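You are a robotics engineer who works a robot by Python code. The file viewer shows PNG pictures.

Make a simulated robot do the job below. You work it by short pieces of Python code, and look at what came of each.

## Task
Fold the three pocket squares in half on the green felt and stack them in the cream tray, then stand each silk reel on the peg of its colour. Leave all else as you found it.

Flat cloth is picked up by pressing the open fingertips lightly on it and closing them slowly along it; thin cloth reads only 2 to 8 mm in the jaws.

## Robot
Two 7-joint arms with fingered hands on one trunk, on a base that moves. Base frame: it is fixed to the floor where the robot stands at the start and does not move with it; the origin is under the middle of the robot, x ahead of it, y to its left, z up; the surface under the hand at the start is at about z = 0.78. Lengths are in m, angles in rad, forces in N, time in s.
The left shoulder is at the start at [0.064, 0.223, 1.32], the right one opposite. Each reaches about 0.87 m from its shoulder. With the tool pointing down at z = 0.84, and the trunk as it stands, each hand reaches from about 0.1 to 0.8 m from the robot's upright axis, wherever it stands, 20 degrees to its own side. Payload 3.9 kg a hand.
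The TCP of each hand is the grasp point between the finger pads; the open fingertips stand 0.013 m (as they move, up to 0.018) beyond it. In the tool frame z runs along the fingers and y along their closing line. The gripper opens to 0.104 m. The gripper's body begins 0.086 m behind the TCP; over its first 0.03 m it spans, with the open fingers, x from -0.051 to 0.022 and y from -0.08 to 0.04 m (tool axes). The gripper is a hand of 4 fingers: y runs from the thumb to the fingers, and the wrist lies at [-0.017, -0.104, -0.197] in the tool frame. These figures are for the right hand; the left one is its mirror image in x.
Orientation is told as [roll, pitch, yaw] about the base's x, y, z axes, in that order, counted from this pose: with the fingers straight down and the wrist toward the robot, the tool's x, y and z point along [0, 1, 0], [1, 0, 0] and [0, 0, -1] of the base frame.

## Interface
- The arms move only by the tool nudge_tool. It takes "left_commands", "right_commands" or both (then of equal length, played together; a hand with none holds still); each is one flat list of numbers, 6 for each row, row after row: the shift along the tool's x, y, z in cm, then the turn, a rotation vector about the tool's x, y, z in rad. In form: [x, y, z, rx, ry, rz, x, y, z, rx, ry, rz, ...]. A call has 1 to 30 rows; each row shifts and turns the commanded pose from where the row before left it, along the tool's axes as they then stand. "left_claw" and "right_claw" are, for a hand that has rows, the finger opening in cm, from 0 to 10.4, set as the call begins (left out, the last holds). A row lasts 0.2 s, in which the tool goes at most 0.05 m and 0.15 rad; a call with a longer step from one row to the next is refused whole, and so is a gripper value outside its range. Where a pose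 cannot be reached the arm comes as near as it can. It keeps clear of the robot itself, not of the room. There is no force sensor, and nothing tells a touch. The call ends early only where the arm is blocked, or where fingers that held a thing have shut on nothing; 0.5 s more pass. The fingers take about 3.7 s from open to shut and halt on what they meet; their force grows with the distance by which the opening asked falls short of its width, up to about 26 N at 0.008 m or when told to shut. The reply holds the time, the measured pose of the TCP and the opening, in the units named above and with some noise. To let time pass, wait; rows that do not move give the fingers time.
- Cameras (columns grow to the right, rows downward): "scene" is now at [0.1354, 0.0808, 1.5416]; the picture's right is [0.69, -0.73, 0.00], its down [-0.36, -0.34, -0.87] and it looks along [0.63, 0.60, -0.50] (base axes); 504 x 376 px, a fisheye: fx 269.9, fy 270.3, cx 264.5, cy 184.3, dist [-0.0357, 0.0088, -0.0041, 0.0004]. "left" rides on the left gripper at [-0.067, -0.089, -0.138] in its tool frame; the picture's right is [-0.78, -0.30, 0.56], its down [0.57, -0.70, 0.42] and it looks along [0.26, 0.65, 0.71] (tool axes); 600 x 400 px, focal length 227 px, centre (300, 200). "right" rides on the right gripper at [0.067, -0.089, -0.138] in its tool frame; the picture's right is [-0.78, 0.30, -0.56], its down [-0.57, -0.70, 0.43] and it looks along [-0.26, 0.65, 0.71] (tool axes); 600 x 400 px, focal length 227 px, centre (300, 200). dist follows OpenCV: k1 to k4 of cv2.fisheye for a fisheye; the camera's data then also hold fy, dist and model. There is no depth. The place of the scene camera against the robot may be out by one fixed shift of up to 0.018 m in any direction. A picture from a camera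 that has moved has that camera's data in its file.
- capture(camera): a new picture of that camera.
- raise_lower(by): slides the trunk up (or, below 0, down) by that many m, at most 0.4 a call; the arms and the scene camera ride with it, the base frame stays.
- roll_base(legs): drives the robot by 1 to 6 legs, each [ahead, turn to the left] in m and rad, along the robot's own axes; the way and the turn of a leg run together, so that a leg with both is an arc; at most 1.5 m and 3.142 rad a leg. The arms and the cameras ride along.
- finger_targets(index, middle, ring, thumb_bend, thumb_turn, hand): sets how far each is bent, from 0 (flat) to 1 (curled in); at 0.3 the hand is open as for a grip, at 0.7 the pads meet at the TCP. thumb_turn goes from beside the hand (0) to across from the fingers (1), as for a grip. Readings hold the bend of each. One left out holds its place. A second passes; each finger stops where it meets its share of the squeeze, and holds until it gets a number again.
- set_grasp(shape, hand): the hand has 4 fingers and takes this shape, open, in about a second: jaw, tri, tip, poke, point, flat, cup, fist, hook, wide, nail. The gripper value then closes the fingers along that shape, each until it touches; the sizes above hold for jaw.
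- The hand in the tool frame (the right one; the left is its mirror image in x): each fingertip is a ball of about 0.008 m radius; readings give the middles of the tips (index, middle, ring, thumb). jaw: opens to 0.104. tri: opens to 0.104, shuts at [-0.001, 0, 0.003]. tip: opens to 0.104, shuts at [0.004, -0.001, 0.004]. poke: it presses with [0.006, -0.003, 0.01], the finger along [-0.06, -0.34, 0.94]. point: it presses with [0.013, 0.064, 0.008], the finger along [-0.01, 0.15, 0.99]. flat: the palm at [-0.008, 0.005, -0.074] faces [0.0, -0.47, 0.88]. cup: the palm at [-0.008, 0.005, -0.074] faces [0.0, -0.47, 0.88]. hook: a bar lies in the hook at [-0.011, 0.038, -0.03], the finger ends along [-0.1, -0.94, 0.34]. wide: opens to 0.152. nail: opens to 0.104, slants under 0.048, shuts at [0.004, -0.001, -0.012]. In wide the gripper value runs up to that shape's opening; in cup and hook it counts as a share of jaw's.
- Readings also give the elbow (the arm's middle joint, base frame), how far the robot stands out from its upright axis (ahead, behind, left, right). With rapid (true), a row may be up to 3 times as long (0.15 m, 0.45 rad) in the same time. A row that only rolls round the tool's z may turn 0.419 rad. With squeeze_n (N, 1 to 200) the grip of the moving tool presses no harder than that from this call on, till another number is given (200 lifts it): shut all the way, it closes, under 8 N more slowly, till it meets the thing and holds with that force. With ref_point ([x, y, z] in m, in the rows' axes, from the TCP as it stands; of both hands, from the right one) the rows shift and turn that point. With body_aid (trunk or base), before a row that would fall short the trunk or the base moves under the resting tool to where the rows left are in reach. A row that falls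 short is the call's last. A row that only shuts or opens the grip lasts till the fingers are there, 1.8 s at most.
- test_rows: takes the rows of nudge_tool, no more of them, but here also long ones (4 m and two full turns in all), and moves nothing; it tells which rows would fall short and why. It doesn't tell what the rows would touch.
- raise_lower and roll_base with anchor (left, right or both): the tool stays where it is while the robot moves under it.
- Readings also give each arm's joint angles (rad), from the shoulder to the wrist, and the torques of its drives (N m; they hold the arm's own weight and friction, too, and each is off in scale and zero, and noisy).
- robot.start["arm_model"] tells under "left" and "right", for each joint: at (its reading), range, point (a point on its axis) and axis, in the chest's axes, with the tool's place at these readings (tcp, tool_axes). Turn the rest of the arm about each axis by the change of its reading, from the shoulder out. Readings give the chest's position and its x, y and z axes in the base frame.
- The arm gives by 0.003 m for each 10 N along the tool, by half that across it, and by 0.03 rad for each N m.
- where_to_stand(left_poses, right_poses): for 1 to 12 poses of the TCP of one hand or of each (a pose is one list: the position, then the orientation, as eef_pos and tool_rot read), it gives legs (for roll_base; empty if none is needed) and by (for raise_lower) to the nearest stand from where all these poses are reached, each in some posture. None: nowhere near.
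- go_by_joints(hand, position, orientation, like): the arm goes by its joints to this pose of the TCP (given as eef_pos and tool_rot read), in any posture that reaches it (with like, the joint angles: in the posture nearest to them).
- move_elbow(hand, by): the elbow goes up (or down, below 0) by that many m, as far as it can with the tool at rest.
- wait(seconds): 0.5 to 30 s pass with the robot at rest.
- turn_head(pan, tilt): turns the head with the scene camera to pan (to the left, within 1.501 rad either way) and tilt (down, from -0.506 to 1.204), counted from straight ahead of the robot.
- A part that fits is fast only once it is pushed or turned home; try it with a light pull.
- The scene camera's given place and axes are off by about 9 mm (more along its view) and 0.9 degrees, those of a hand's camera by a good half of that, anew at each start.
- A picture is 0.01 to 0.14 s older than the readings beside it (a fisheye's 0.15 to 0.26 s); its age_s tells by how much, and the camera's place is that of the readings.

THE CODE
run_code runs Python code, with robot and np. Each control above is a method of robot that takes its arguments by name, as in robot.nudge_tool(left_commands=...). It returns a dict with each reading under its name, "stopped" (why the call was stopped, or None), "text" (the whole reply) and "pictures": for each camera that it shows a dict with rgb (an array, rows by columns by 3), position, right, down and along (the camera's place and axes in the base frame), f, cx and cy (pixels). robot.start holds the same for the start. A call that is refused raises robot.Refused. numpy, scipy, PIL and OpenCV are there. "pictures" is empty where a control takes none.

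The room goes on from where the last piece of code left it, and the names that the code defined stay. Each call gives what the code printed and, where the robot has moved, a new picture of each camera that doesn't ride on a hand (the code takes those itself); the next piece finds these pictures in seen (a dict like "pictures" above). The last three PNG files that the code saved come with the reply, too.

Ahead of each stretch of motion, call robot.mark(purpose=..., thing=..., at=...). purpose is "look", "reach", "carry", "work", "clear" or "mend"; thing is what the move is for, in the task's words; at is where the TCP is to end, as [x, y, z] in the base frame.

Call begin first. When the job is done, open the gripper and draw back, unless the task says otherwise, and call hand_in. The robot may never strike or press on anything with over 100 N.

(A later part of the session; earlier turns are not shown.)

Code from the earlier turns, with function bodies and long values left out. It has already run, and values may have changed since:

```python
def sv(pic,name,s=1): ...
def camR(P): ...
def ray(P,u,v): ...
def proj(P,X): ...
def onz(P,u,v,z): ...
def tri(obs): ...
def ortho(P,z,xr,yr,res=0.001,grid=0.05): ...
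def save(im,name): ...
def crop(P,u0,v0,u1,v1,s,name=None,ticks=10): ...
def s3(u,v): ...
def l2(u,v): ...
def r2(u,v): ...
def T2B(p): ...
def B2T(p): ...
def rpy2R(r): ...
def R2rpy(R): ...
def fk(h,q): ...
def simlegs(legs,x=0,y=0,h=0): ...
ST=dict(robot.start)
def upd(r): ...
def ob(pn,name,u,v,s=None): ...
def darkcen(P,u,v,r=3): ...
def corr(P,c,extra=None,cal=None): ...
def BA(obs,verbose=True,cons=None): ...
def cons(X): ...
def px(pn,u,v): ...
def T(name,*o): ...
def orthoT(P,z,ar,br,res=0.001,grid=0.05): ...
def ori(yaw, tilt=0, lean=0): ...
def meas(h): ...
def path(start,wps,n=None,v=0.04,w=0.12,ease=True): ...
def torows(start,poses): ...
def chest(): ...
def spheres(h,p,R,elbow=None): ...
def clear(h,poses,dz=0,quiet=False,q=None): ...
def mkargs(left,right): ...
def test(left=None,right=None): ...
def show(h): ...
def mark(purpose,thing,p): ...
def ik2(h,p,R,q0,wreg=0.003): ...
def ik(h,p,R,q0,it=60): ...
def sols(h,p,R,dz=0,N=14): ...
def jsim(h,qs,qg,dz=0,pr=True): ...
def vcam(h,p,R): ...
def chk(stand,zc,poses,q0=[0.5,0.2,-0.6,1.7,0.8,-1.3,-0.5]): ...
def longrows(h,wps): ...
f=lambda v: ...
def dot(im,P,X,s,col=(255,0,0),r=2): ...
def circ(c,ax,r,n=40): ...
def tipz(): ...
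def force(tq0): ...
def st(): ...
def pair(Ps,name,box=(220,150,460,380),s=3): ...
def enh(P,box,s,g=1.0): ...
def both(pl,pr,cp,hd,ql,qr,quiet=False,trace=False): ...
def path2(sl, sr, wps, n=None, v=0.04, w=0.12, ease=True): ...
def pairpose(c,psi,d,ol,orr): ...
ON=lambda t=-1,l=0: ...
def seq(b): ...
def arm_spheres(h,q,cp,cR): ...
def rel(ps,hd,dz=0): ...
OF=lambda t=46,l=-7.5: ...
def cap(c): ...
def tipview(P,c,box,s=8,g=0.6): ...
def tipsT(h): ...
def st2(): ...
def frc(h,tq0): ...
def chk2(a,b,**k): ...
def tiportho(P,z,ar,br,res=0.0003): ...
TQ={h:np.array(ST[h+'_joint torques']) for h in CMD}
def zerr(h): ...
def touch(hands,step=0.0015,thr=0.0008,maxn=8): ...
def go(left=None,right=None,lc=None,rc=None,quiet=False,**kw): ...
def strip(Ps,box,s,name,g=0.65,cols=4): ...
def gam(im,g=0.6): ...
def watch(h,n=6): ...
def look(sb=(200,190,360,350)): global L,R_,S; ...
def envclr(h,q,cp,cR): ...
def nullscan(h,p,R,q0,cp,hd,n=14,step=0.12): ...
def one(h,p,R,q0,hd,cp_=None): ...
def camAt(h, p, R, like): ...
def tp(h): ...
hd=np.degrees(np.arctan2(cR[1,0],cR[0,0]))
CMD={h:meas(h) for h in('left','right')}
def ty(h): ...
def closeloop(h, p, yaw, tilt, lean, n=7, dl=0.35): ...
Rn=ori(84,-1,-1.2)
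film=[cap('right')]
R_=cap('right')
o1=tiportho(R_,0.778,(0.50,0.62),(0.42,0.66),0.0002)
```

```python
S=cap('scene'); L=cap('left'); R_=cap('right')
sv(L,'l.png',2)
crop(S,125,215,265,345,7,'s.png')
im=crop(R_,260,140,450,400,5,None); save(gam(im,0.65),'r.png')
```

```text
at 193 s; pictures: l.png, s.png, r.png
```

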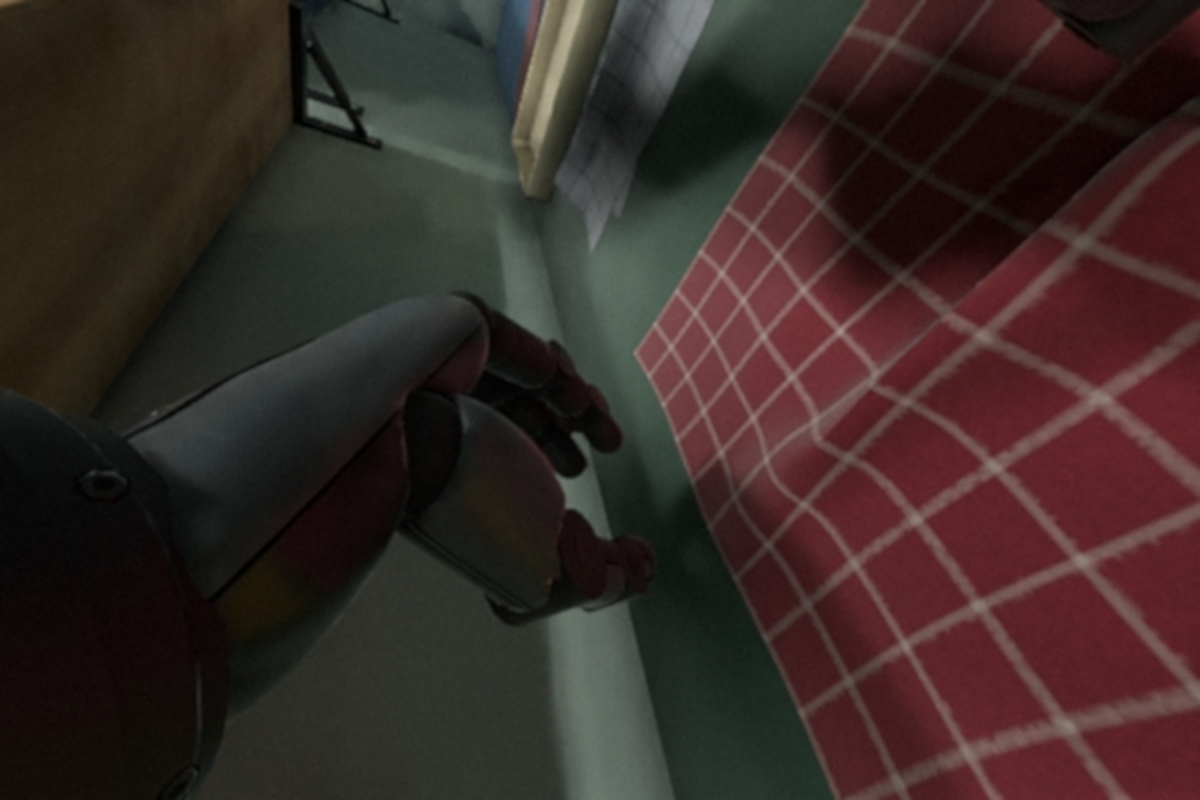

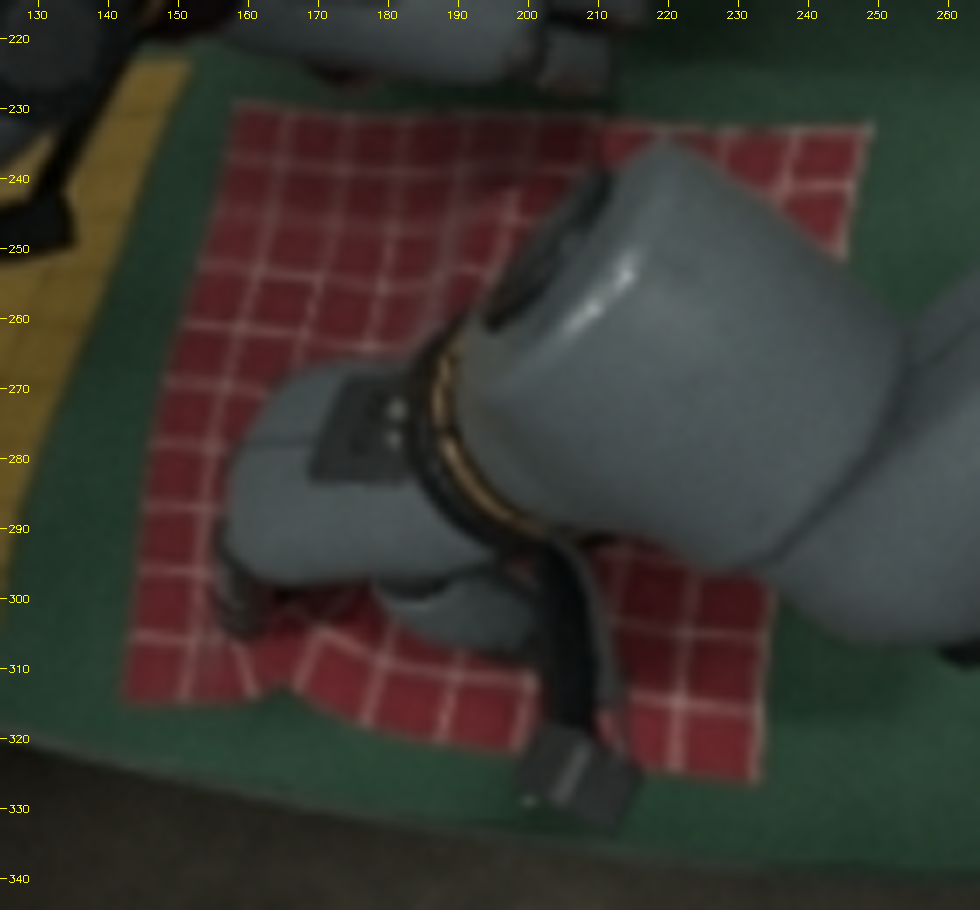

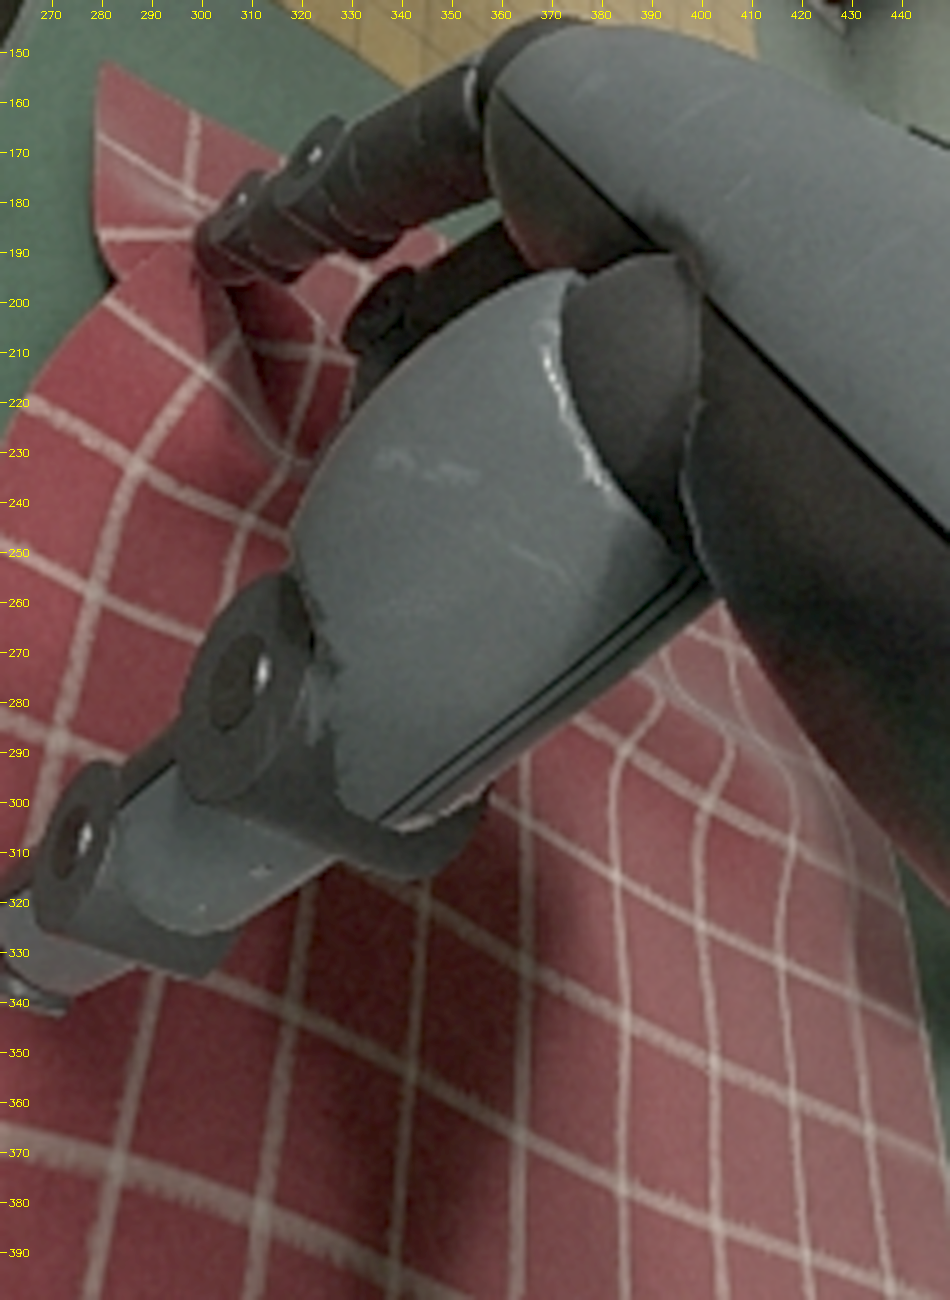

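```python
for nm,(u,v) in {'crestC3':(875,378),'crestC4':(945,312),'crestC5':(1045,224),'crestC6':(1190,102),'L4a':(803,505),'L4b':(862,463),'L4c':(917,402),'L4d':(980,337),'L4e':(1080,242)}.items():
    print(nm,[B2T(onz(L,u/2-.25,v/2-.25,z)).round(3) for z in(0.78,0.79,0.80)])
o1=orthoT(L,0.779,(0.55,0.82),(0.37,0.67),0.0004,0.025); o2=orthoT(corr(S,'S'),0.779,(0.50,0.82),(0.37,0.67),0.0004,0.025); o3=orthoT(R_,0.779,(0.50,0.82),(0.37,0.67),0.0004,0.025)
save(gam(o1,0.6),'o1.png'); save(gam(np.hstack([o2,o3]),0.6),'o2.png')
print(B2T(L['position']),B2T(R_['position']),B2T(S['position']))
```

```text
crestC3 [array([0.678, 0.523, 0.78 ]), array([0.674, 0.528, 0.79 ]), array([0.67 , 0.534, 0.8  ])]
crestC4 [array([0.652, 0.522, 0.78 ]), array([0.65 , 0.528, 0.79 ]), array([0.648, 0.533, 0.8  ])]
crestC5 [array([0.624, 0.522, 0.78 ]), array([0.624, 0.528, 0.79 ]), array([0.624, 0.534, 0.8  ])]
crestC6 [array([0.597, 0.523, 0.78 ]), array([0.599, 0.529, 0.79 ]), array([0.601, 0.535, 0.8  ])]
L4a [array([0.725, 0.541, 0.78 ]), array([0.718, 0.545, 0.79 ]), array([0.71, 0.55, 0.8 ])]
L4b [array([0.698, 0.542, 0.78 ]), array([0.692, 0.546, 0.79 ]), array([0.687, 0.55 , 0.8  ])]
L4c [array([0.673, 0.537, 0.78 ]), array([0.669, 0.542, 0.79 ]), array([0.666, 0.546, 0.8  ])]
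L4d [array([0.651, 0.534, 0.78 ]), array([0.649, 0.539, 0.79 ]), array([0.647, 0.544, 0.8  ])]
L4e [array([0.624, 0.531, 0.78 ]), array([0.624, 0.536, 0.79 ]), array([0.624, 0.541, 0.8  ])]
[0.6226 0.6016 0.9185] [0.4746 0.4295 0.9422] [0.3732 0.3146 1.3451]
at 193 s; pictures: o1.png, o2.png
```

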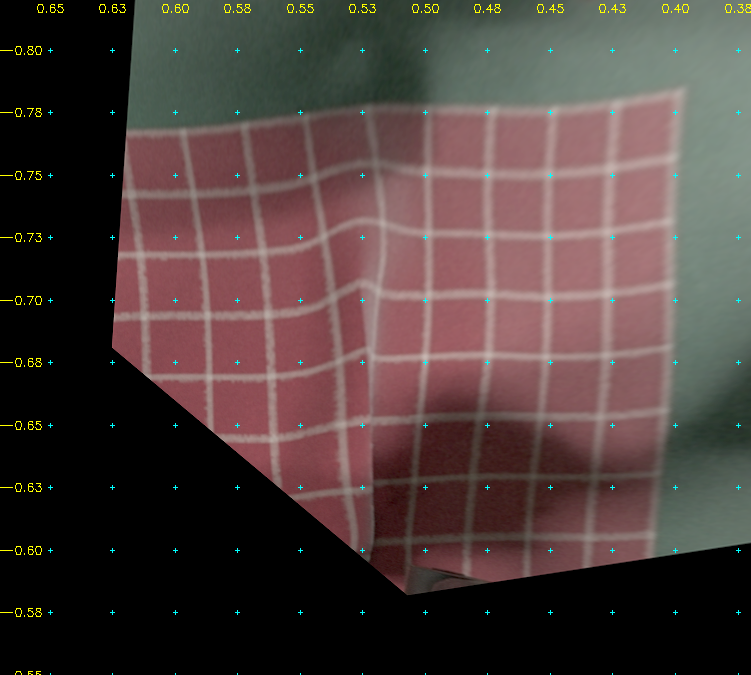

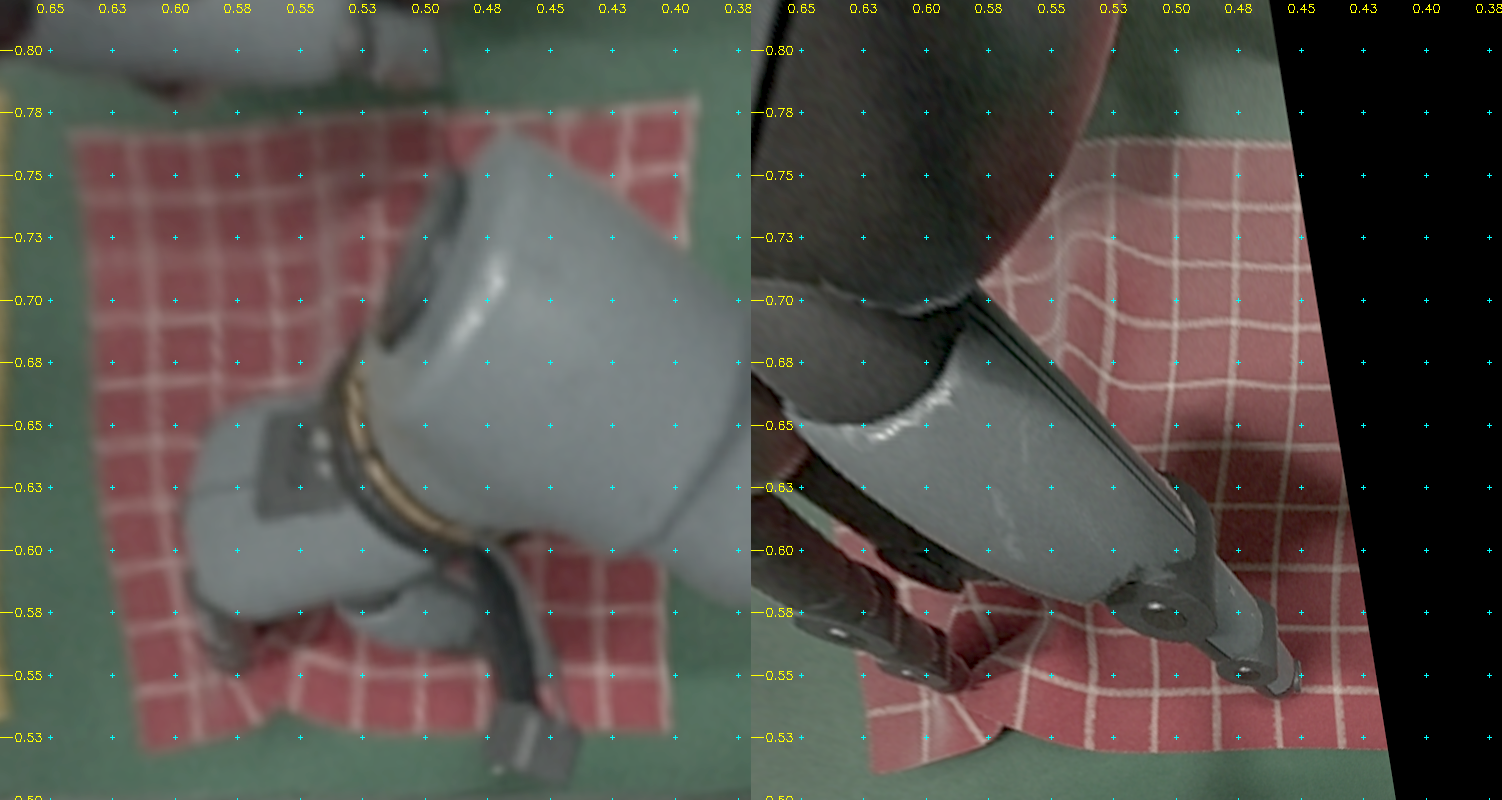

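```python
mark('reach','red pocket square',[0.597,0.535,0.797])
Rn=ori(86,0,-0.6)
ps=path(CMD['right'],[([0.553,0.517,0.826],Rn),([0.59,0.533,0.83],Rn),([0.597,0.535,0.82],Rn)],v=0.008)
print(len(ps)); a=[CMD['left']]*len(ps); chk2(a,ps)
go(None,ps[:3],quiet=True)
go(None,ps[3:]+[ps[-1]]*3,rc=3.8); tp('right')
R_=cap('right'); L=cap('left')
im=crop(R_,220,150,450,400,4,None); save(gam(im,0.65),'r.png'); save(gam(crop(L,300,0,600,400,3,None),0.65),'l.png')
print(tipsT('right'))
```

```text
12
{'env': (0.018, 0, 'left', 'wrist', 'shelf'), 'pair': (0.011, 9, 'cam', 'kn'), 'ik': (0.0, 11, 'right'), 'marg': (0.41, 0, 'left', 4), 'swmin': (0.415, 0, 'left'), 'swmax': (0.466, 11, 'right')} 
   ql [ 0.21  1.03 -0.41  2.11  1.28 -0.84 -1.07] qr [ 1.77  0.35 -1.98  1.85  0.84 -0.28  0.99]
right t 196.9 pos [0.5969 0.5348 0.8177] err [-0.0001 -0.0002 -0.0023] rot [-0.004  0.001 -0.001] w 0.0388 tq [14.97, 6.65, 7.11, -2.56, -0.27, 0.23, -0.06]
196.9 w 0.0388 [[0.026, 0.0036], [-0.003, -0.0459], [-0.0274, 0.0032]] z [0.8145 0.8635 0.8141] F [-2.2  2.6 -3.1] p [0.5969 0.5348 0.8177]
[[0.5895 0.5614 0.8145]
 [0.6083 0.5304 0.8635]
 [0.6263 0.5249 0.8718]
 [0.5937 0.5076 0.8141]]
at 197 s; pictures: scene, r.png, l.png
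```

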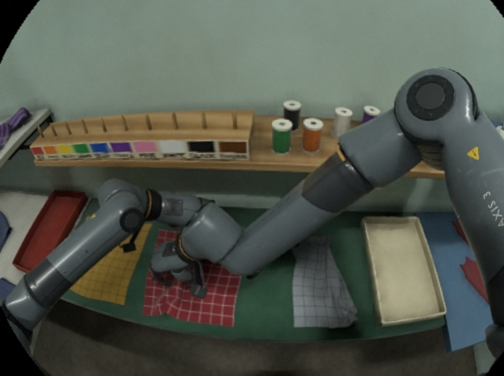

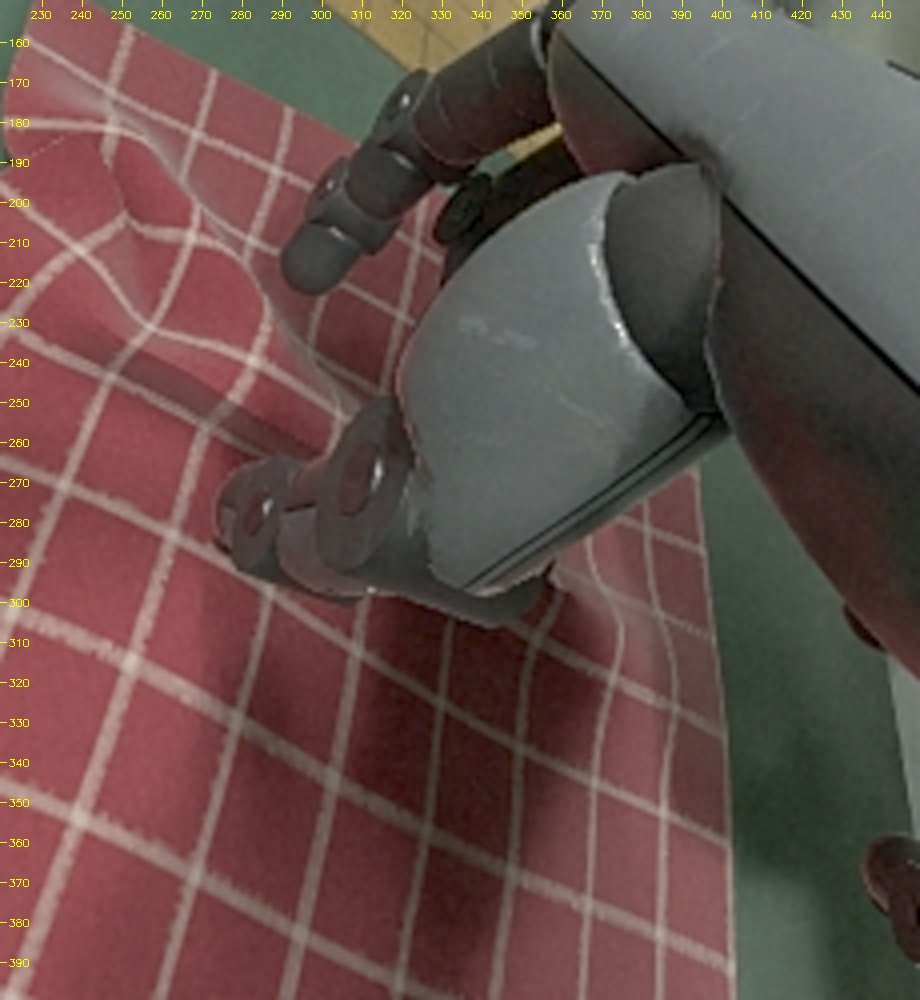

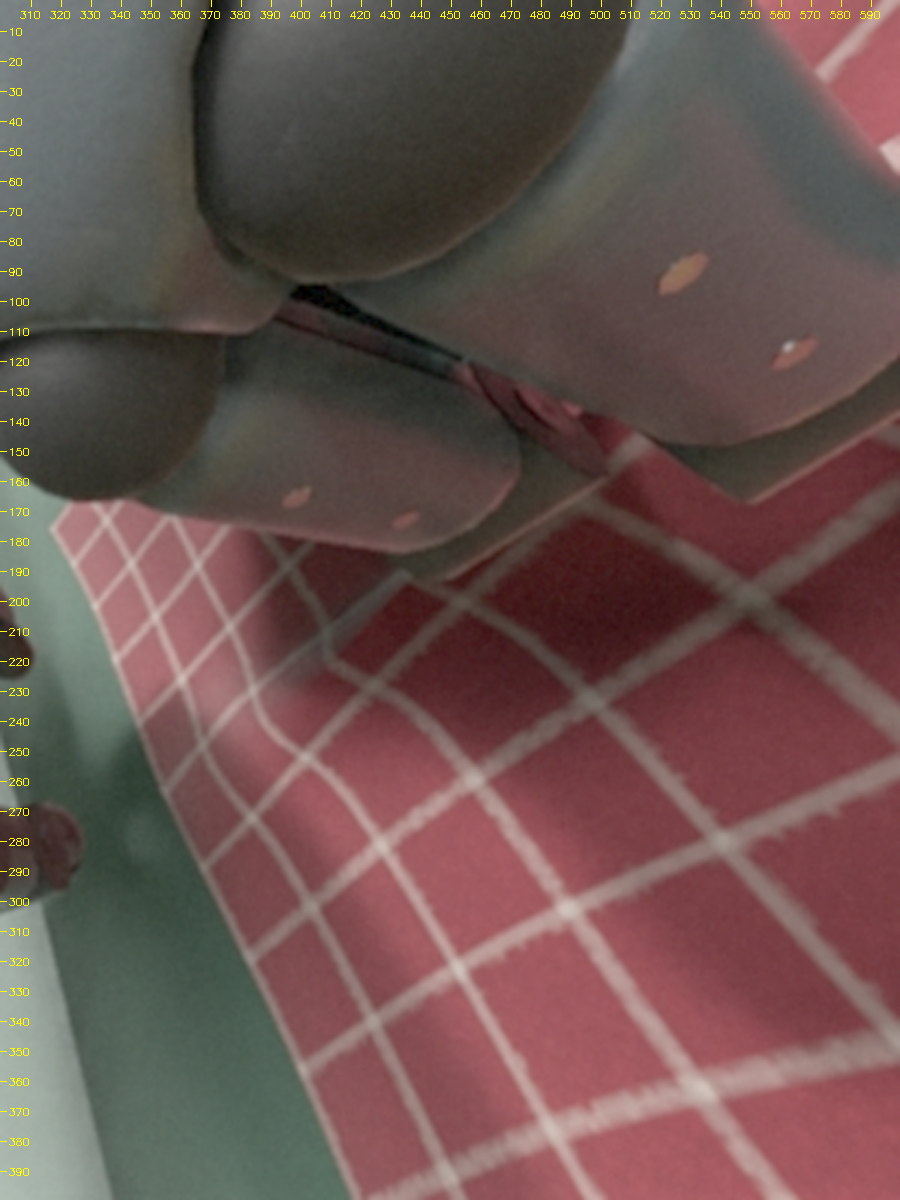

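```python
for nm,(u,v) in {'crestC9':(248,182),'crestC8':(268,200),'crestC7':(284,220),'crestC6':(302,247),'L3C9':(251,203),'L3C8':(268,208),'L4C9':(240,213),'L4C8':(257,231),'L4C7':(283,241),'L5C8':(247,243),'L6C8':(237,270),'L7C7':(252,315),'L1C9':(247,174)}.items():
    print(nm,[B2T(onz(R_,u,v,z)).round(3) for z in(0.779,0.79,0.80)])
o3=tiportho(R_,0.779,(0.49,0.68),(0.42,0.66),0.0002); save(gam(o3,0.65),'o.png')
S=cap('scene'); crop(S,130,270,250,335,10,'s.png')
```

```text
crestC9 [array([0.543, 0.591, 0.779]), array([0.541, 0.582, 0.79 ]), array([0.54 , 0.574, 0.8  ])]
crestC8 [array([0.568, 0.585, 0.779]), array([0.565, 0.576, 0.79 ]), array([0.563, 0.569, 0.8  ])]
crestC7 [array([0.591, 0.574, 0.779]), array([0.587, 0.566, 0.79 ]), array([0.583, 0.559, 0.8  ])]
crestC6 [array([0.618, 0.558, 0.779]), array([0.613, 0.551, 0.79 ]), array([0.607, 0.545, 0.8  ])]
L3C9 [array([0.554, 0.571, 0.779]), array([0.552, 0.564, 0.79 ]), array([0.551, 0.557, 0.8  ])]
L3C8 [array([0.571, 0.576, 0.779]), array([0.568, 0.568, 0.79 ]), array([0.566, 0.561, 0.8  ])]
L4C9 [array([0.55 , 0.556, 0.779]), array([0.548, 0.549, 0.79 ]), array([0.546, 0.543, 0.8  ])]
L4C8 [array([0.57 , 0.549, 0.779]), array([0.567, 0.542, 0.79 ]), array([0.565, 0.537, 0.8  ])]
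L4C7 [array([0.597, 0.553, 0.779]), array([0.593, 0.546, 0.79 ]), array([0.588, 0.54 , 0.8  ])]
L5C8 [array([0.566, 0.534, 0.779]), array([0.564, 0.529, 0.79 ]), array([0.561, 0.524, 0.8  ])]
L6C8 [array([0.568, 0.51 , 0.779]), array([0.565, 0.506, 0.79 ]), array([0.563, 0.503, 0.8  ])]
L7C7 [array([0.592, 0.485, 0.779]), array([0.588, 0.483, 0.79 ]), array([0.584, 0.481, 0.8  ])]
L1C9 [array([0.538, 0.598, 0.779]), array([0.537, 0.589, 0.79 ]), array([0.536, 0.581, 0.8  ])]
at 197 s; pictures: o.png, s.png
```

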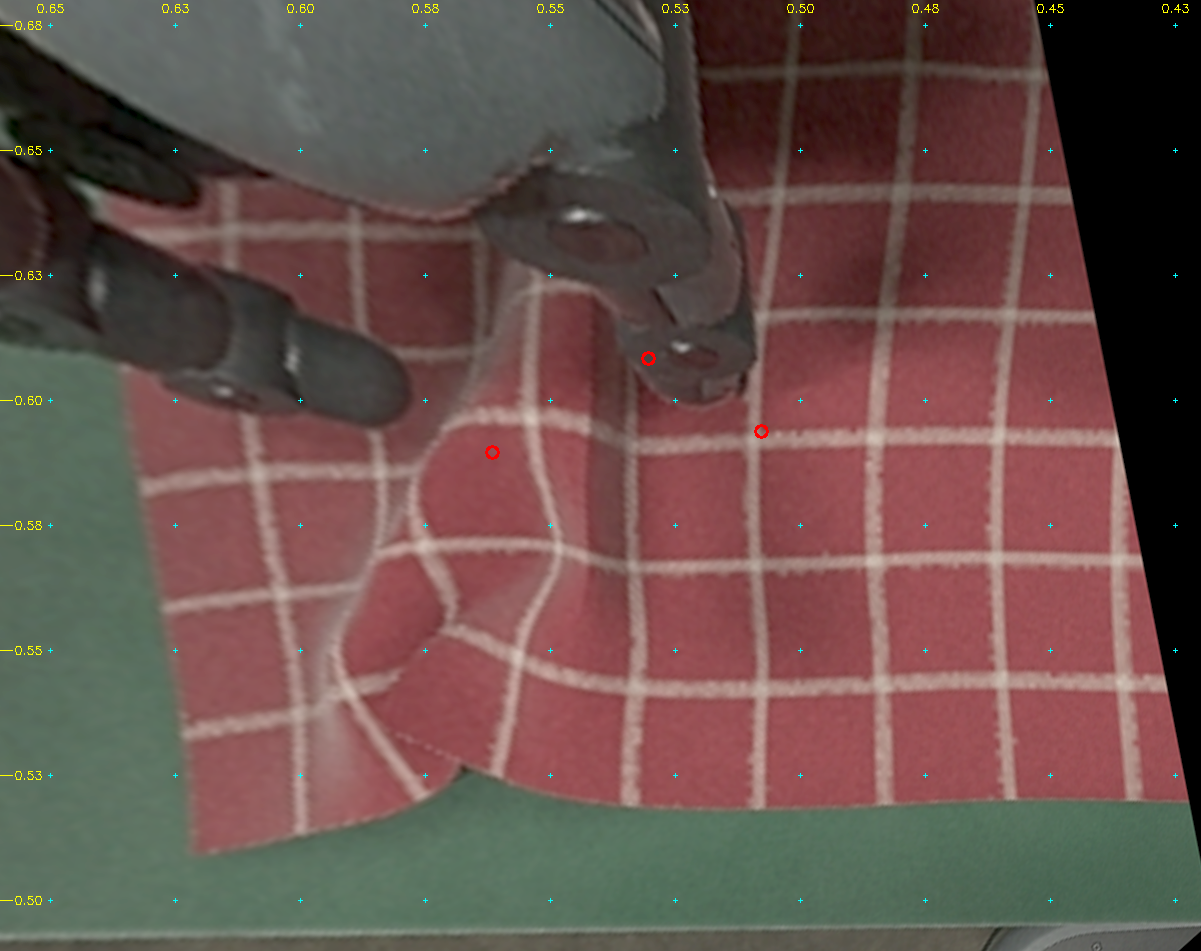

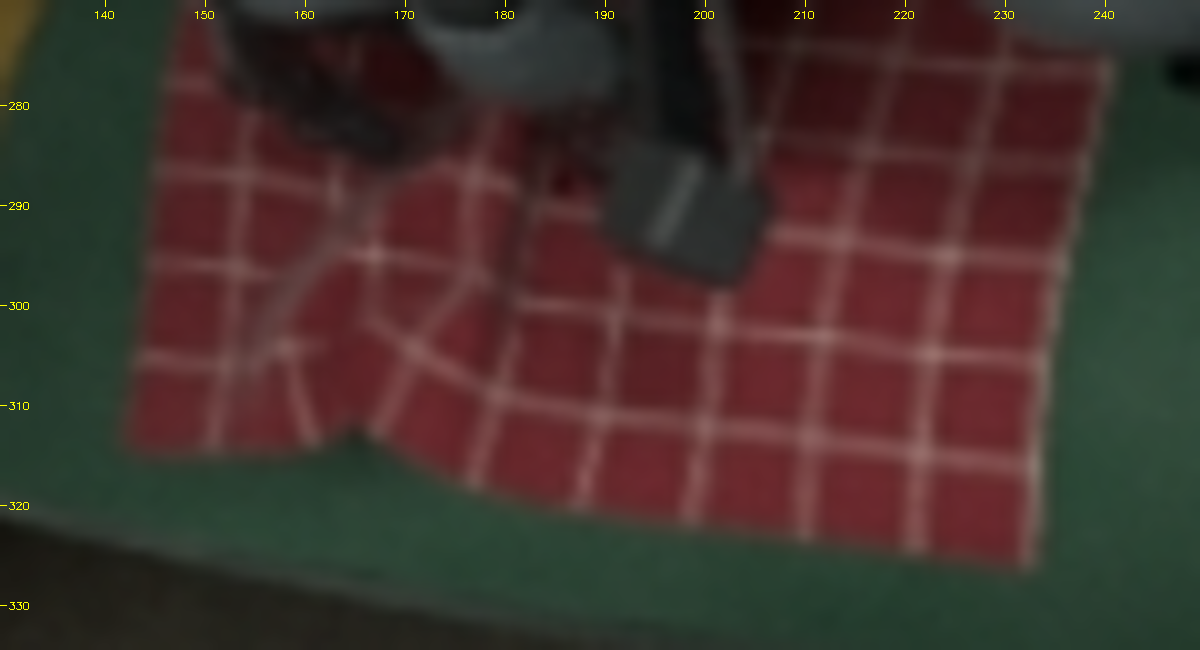

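```python
mark('reach','red pocket square',[0.73,0.524,0.795])
upd(robot.set_grasp(shape='tip',hand='left'))
Rl=ori(-84,11,0.8)
a,b=path2(CMD['left'],CMD['right'],[(([0.742,0.522,0.822],ori(-84,22,1)),([0.56,0.555,0.822],ori(86,0,-0.6))),(([0.732,0.523,0.803],Rl),([0.553,0.566,0.815],ori(86,0,-0.6)))],n=12)
chk2(a,b); print(one('left',[0.732,0.523,0.792],Rl,ST['left_joint angles'],hd))
```

```text
{'env': (0.01, 11, 'left', 'housing', 'shelf'), 'pair': (0.004, 3, 'cam', 'kn'), 'ik': (0.0, 11, 'right'), 'marg': (0.41, 0, 'left', 4), 'swmin': (0.416, 0, 'left'), 'swmax': (0.466, 11, 'right')} 
   ql [ 0.35  1.   -0.49  1.94  1.48 -1.1  -0.99] qr [ 1.74  0.25 -1.94  1.84  0.75 -0.38  1.11]
((0.017, 'housing', 'shelf'), 0.0, 0.46, array([ 0.35,  0.99, -0.51,  1.92,  1.47, -1.08, -1.01]))
at 198 s; pictures: scene
```

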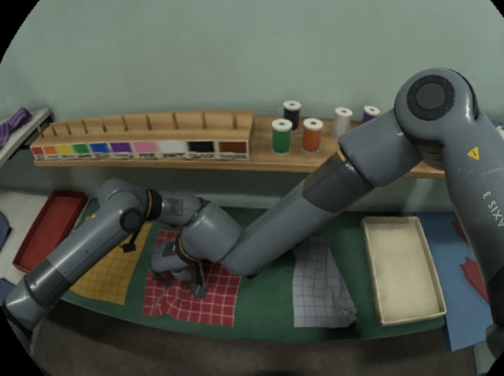

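```python
Rl=ori(-84,12,0.8); Rr=ori(86,0,-0.6)
a,b=path2(CMD['left'],CMD['right'],[(([0.756,0.519,0.836],ori(-84,29,1)),([0.565,0.54,0.822],Rr)),(([0.744,0.522,0.818],ori(-84,20,1)),([0.555,0.555,0.82],Rr)),(([0.732,0.523,0.802],Rl),([0.553,0.566,0.815],Rr))],n=13)
chk2(a,b)
go(a,b,lc=4.2,rc=6.0); TQ['left']=np.array(ST['left_joint torques']); tp('left')
L=cap('left'); R_=cap('right')
o1=tiportho(L,0.779,(0.64,0.80),(0.42,0.62),0.0002); save(gam(o1,0.6),'o.png'); save(gam(crop(L,230,120,470,400,4,None),0.6),'l.png')
```

```text
{'env': (0.01, 5, 'left', 'wrist', 'shelf'), 'pair': (0.011, 1, 'cam', 'kn'), 'ik': (0.0, 12, 'right'), 'marg': (0.41, 0, 'left', 4), 'swmin': (0.416, 0, 'left'), 'swmax': (0.466, 12, 'right')} 
   ql [ 0.34  1.   -0.49  1.95  1.46 -1.08 -1.  ] qr [ 1.72  0.25 -1.92  1.84  0.76 -0.39  1.09]
left t 202.9 pos [0.7321 0.5227 0.802 ] err [ 0.0001 -0.0003  0.    ] rot [-0.001 -0.001  0.004] w 0.0416 tq [11.7, 5.83, 7.12, 4.22, -0.4, 0.6, 0.07]
right t 202.9 pos [0.5529 0.5656 0.8136] err [-0.0001 -0.0004 -0.0014] rot [-0.002  0.001 -0.002] w 0.058 tq [14.01, 6.05, 7.17, -2.55, -0.41, 0.12, -0.08]
202.9 w 0.0416 [[0.0282, 0.0041], [-0.0032, -0.0456], [-0.0299, 0.0038]] z [0.7971 0.8488 0.7972] F [0. 0. 0.] p [0.7321 0.5227 0.802 ]
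at 203 s; pictures: scene, o.png, l.png
```

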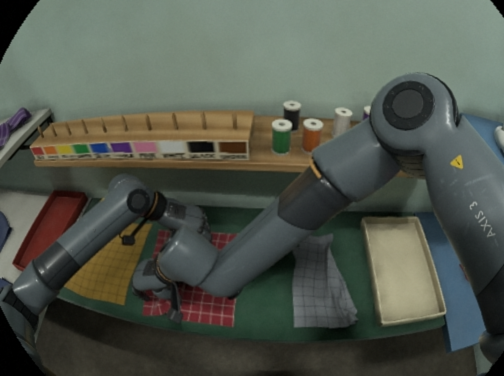

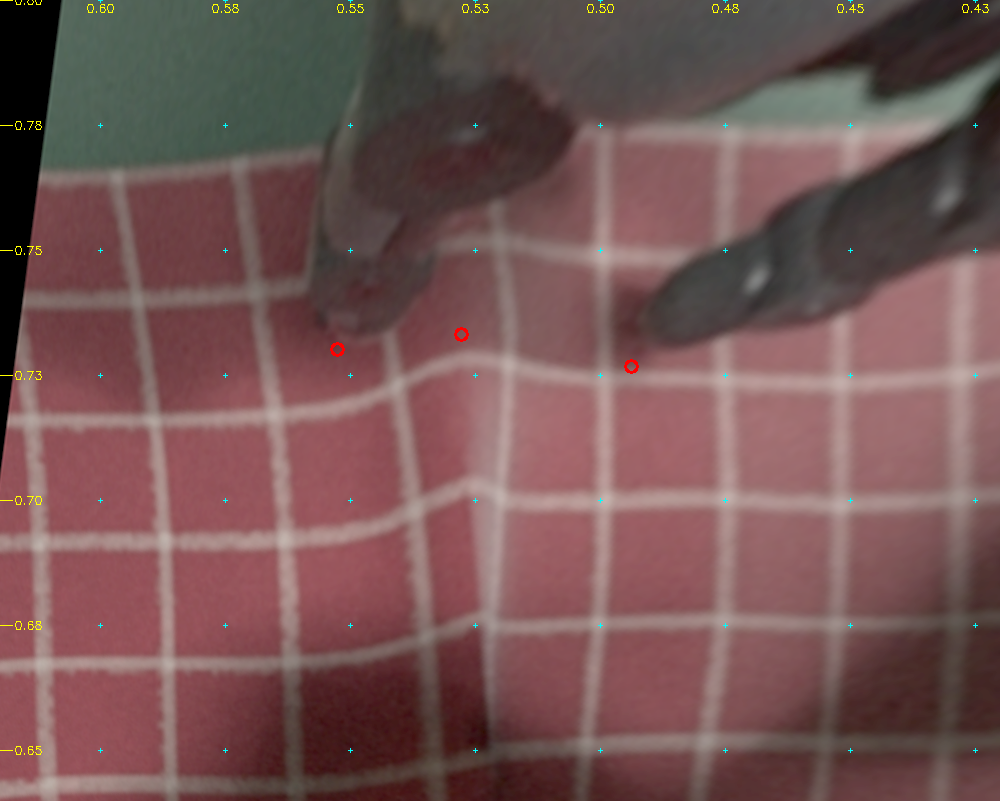

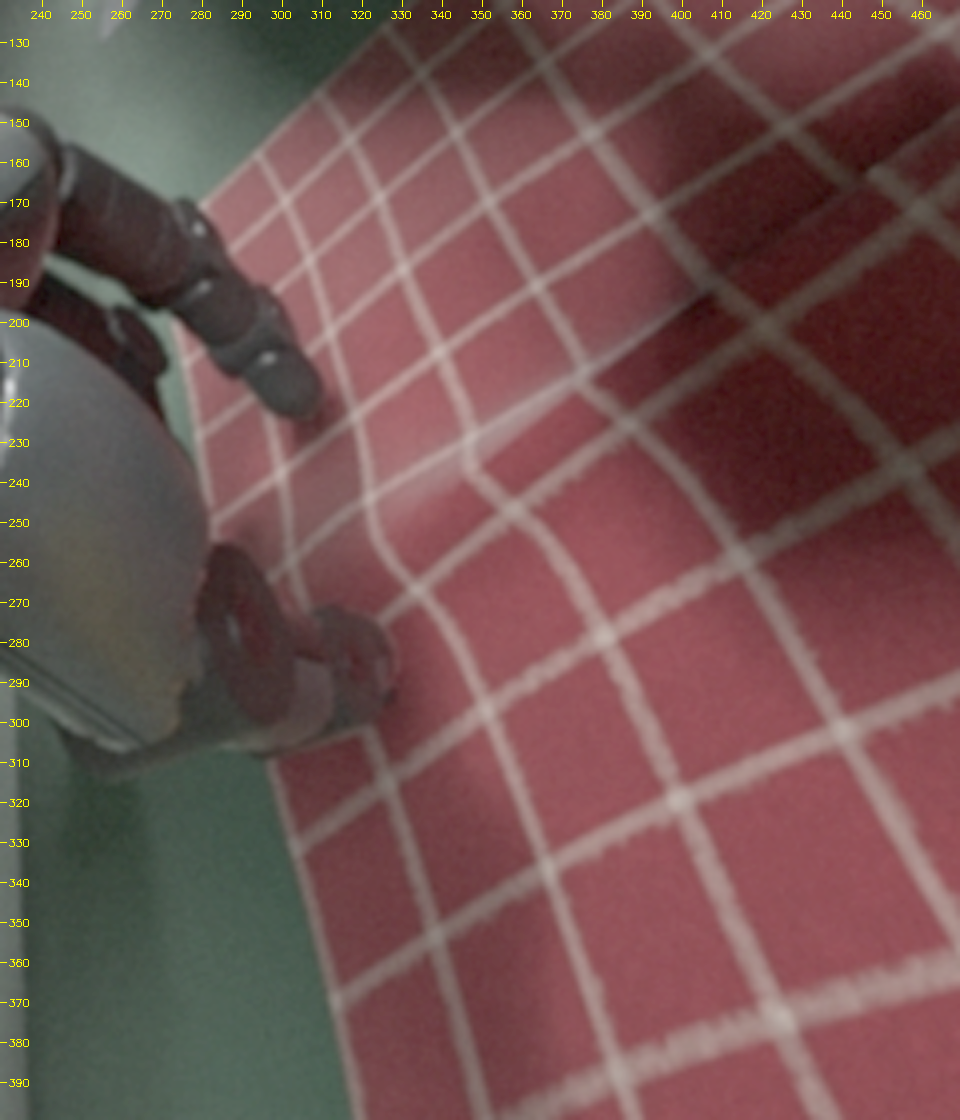

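```python
def level(h,yaw,tilt,dz=0.0):
    # lean at which the thumb tip is dz higher than the index tip
    t=np.array(ST[h+'_fingertips']); ls=np.linspace(-8,8,321)
    d=[((ori(yaw,tilt,l)@t[3])[2]-(ori(yaw,tilt,l)@t[0])[2]-dz) for l in ls]
    return float(ls[np.argmin(np.abs(d))])
def mv(h,ps,**k):
    if 'c' in k: k['lc' if h=='left' else 'rc']=k.pop('c')
    return go(ps if h=='left' else None,ps if h=='right' else None,quiet=True,**k)
def press(h,F=10,step=0.002,maxn=7):
    for i in range(maxn):
        mv(h,[(CMD[h][0]-[0,0,step],CMD[h][1])]); print('cmd',CMD[h][0][2].round(4),end=' '); tp(h)
        if frc(h,TQ[h])[2]>F-2.5: break
ln=level('left',-76,12,0.0003); print(ln)
Rl=ori(-76,12,ln)
mv('left',path(CMD['left'],[([0.729,0.522,0.796],Rl)],n=2)); TQ['left']=np.array(ST['left_joint torques']); tp('left')
press('left',11)
L=cap('left'); o1=tiportho(L,0.779,(0.64,0.80),(0.42,0.62),0.0002); save(gam(o1,0.6),'o.png')
```

```text
-1.0499999999999998
203.8 w 0.0416 [[0.0282, 0.0041], [-0.0032, -0.0456], [-0.0299, 0.0038]] z [0.7915 0.8431 0.7915] F [0. 0. 0.] p [0.7289 0.5223 0.7963]
cmd 0.794 204.2 w 0.0416 [[0.0282, 0.0041], [-0.0032, -0.0456], [-0.0299, 0.0038]] z [0.7905 0.8422 0.7906] F [ 0.1 -0.4  0.7] p [0.7291 0.522  0.7954]
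cmd 0.792 204.7 w 0.0416 [[0.0282, 0.0041], [-0.0032, -0.0456], [-0.0299, 0.0038]] z [0.7902 0.8419 0.7904] F [-4.3  1.6  8. ] p [0.7291 0.5222 0.7951]
cmd 0.79 205.1 w 0.0418 [[0.0282, 0.0041], [-0.0032, -0.0456], [-0.0299, 0.0038]] z [0.7901 0.8419 0.7904] F [-4.1  1.7 10.3] p [0.7292 0.5221 0.7951]
at 205 s; pictures: scene, o.png
```

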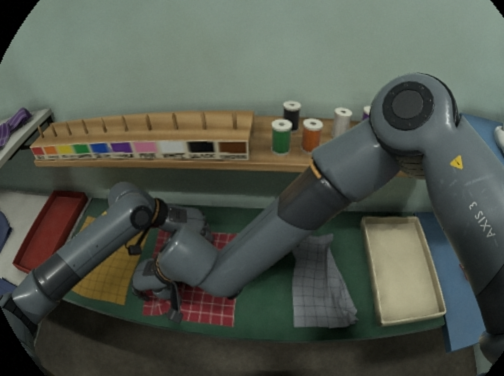

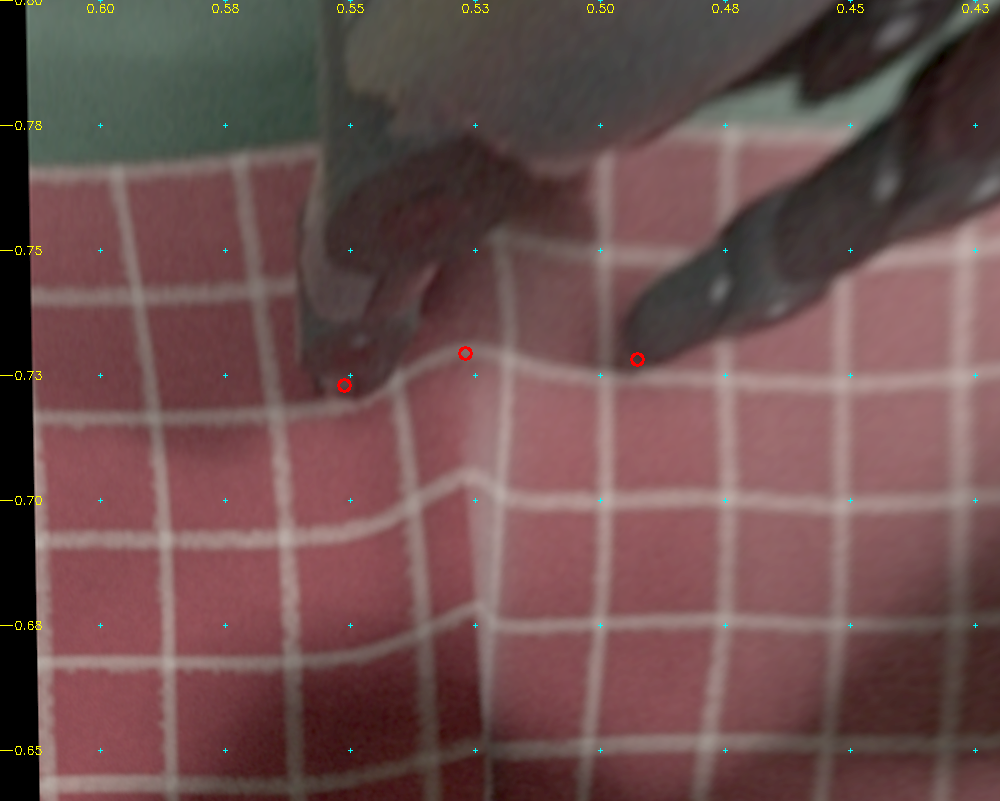

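```python
mark('work','red pocket square',[0.729,0.522,0.791])
film=[cap('left')]
mv('left',[(CMD['left'][0]+[0.0012,0,0.0005],Rl)],c=0); tp('left'); film.append(cap('left'))
w=ST['left_grip_width']
for i in range(6):
    upd(robot.wait(seconds=0.5)); tp('left'); film.append(cap('left'))
    if abs(ST['left_grip_width']-w)<0.001 and i>0: break
    w=ST['left_grip_width']
strip(film,(260,170,400,320),3,'f.png',g=0.65,cols=4)
```

```text
205.8 w 0.0332 [[0.0249, 0.0046], [-0.0032, -0.0456], [-0.0264, 0.0032]] z [0.79   0.842  0.7912] F [-3.5 -1.9  9.1] p [0.7298 0.5202 0.7953]
206.3 w 0.016 [[0.0208, 0.0062], [-0.0032, -0.0456], [-0.0182, 0.0035]] z [0.7889 0.8426 0.7916] F [-3.4 -3.5  9.9] p [0.7302 0.5176 0.7959]
206.9 w 0.0 [[0.0116, 0.0054], [-0.0032, -0.0456], [-0.0099, 0.0032]] z [0.7899 0.8428 0.7926] F [-1.  -2.8  9.2] p [0.7309 0.5185 0.7961]
207.5 w 0.0 [[0.0074, 0.0061], [-0.0032, -0.0456], [-0.0062, 0.0038]] z [0.7886 0.8423 0.7922] F [ 0.2 -2.5  8.1] p [0.7313 0.5196 0.7956]
at 208 s; pictures: scene, f.png
```

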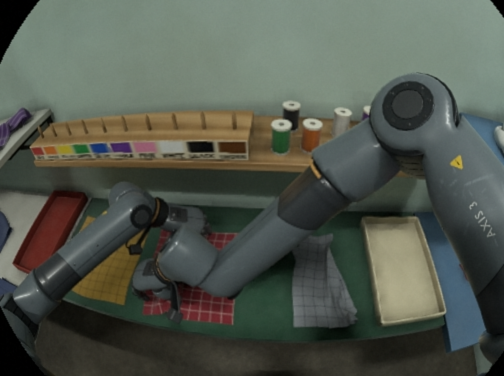

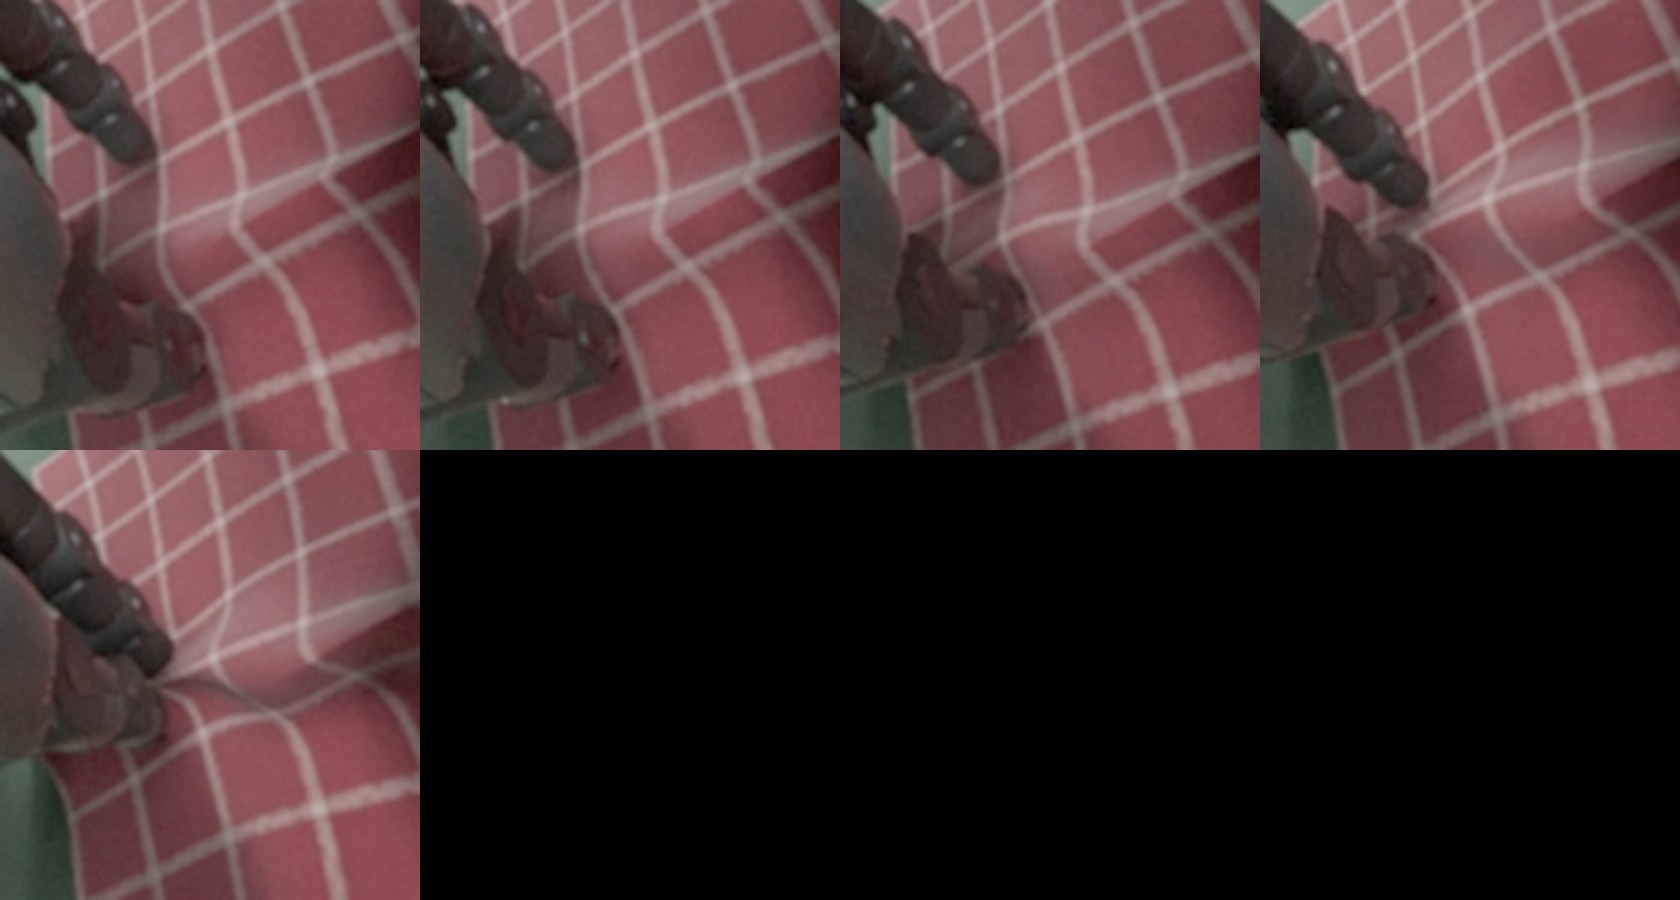

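```python
a=path(CMD['left'],[([0.731,0.520,0.803],ori(-79,16,0)),([0.731,0.522,0.826],ori(-82,27,0))],v=0.01)
chk2(a,[CMD['right']]*len(a))
mv('left',a); tp('left')
L=cap('left'); R_=cap('right')
save(gam(crop(L,230,60,600,400,3,None),0.6),'l.png'); save(gam(crop(R_,200,140,460,400,4,None),0.6),'r.png')
```

```text
{'env': (0.026, 1, 'left', 'wrist', 'shelf'), 'pair': (-0.01, 5, 'cam', 'kn'), 'ik': (0.0, 5, 'right'), 'marg': (0.37, 5, 'left', 4), 'swmin': (0.405, 5, 'left'), 'swmax': (0.467, 5, 'right')} 
   ql [ 0.16  1.07 -0.42  2.15  1.27 -0.85 -0.98] qr [ 1.81  0.22 -2.    1.82  0.67 -0.31  1.26]
209.2 w 0.0 [[-0.0045, 0.0012], [-0.0016, -0.0537], [0.001, 0.0001]] z [0.8223 0.879  0.8283] F [-2.5  1.   3. ] p [0.7314 0.5224 0.8262]
at 209 s; pictures: scene, l.png, r.png
```

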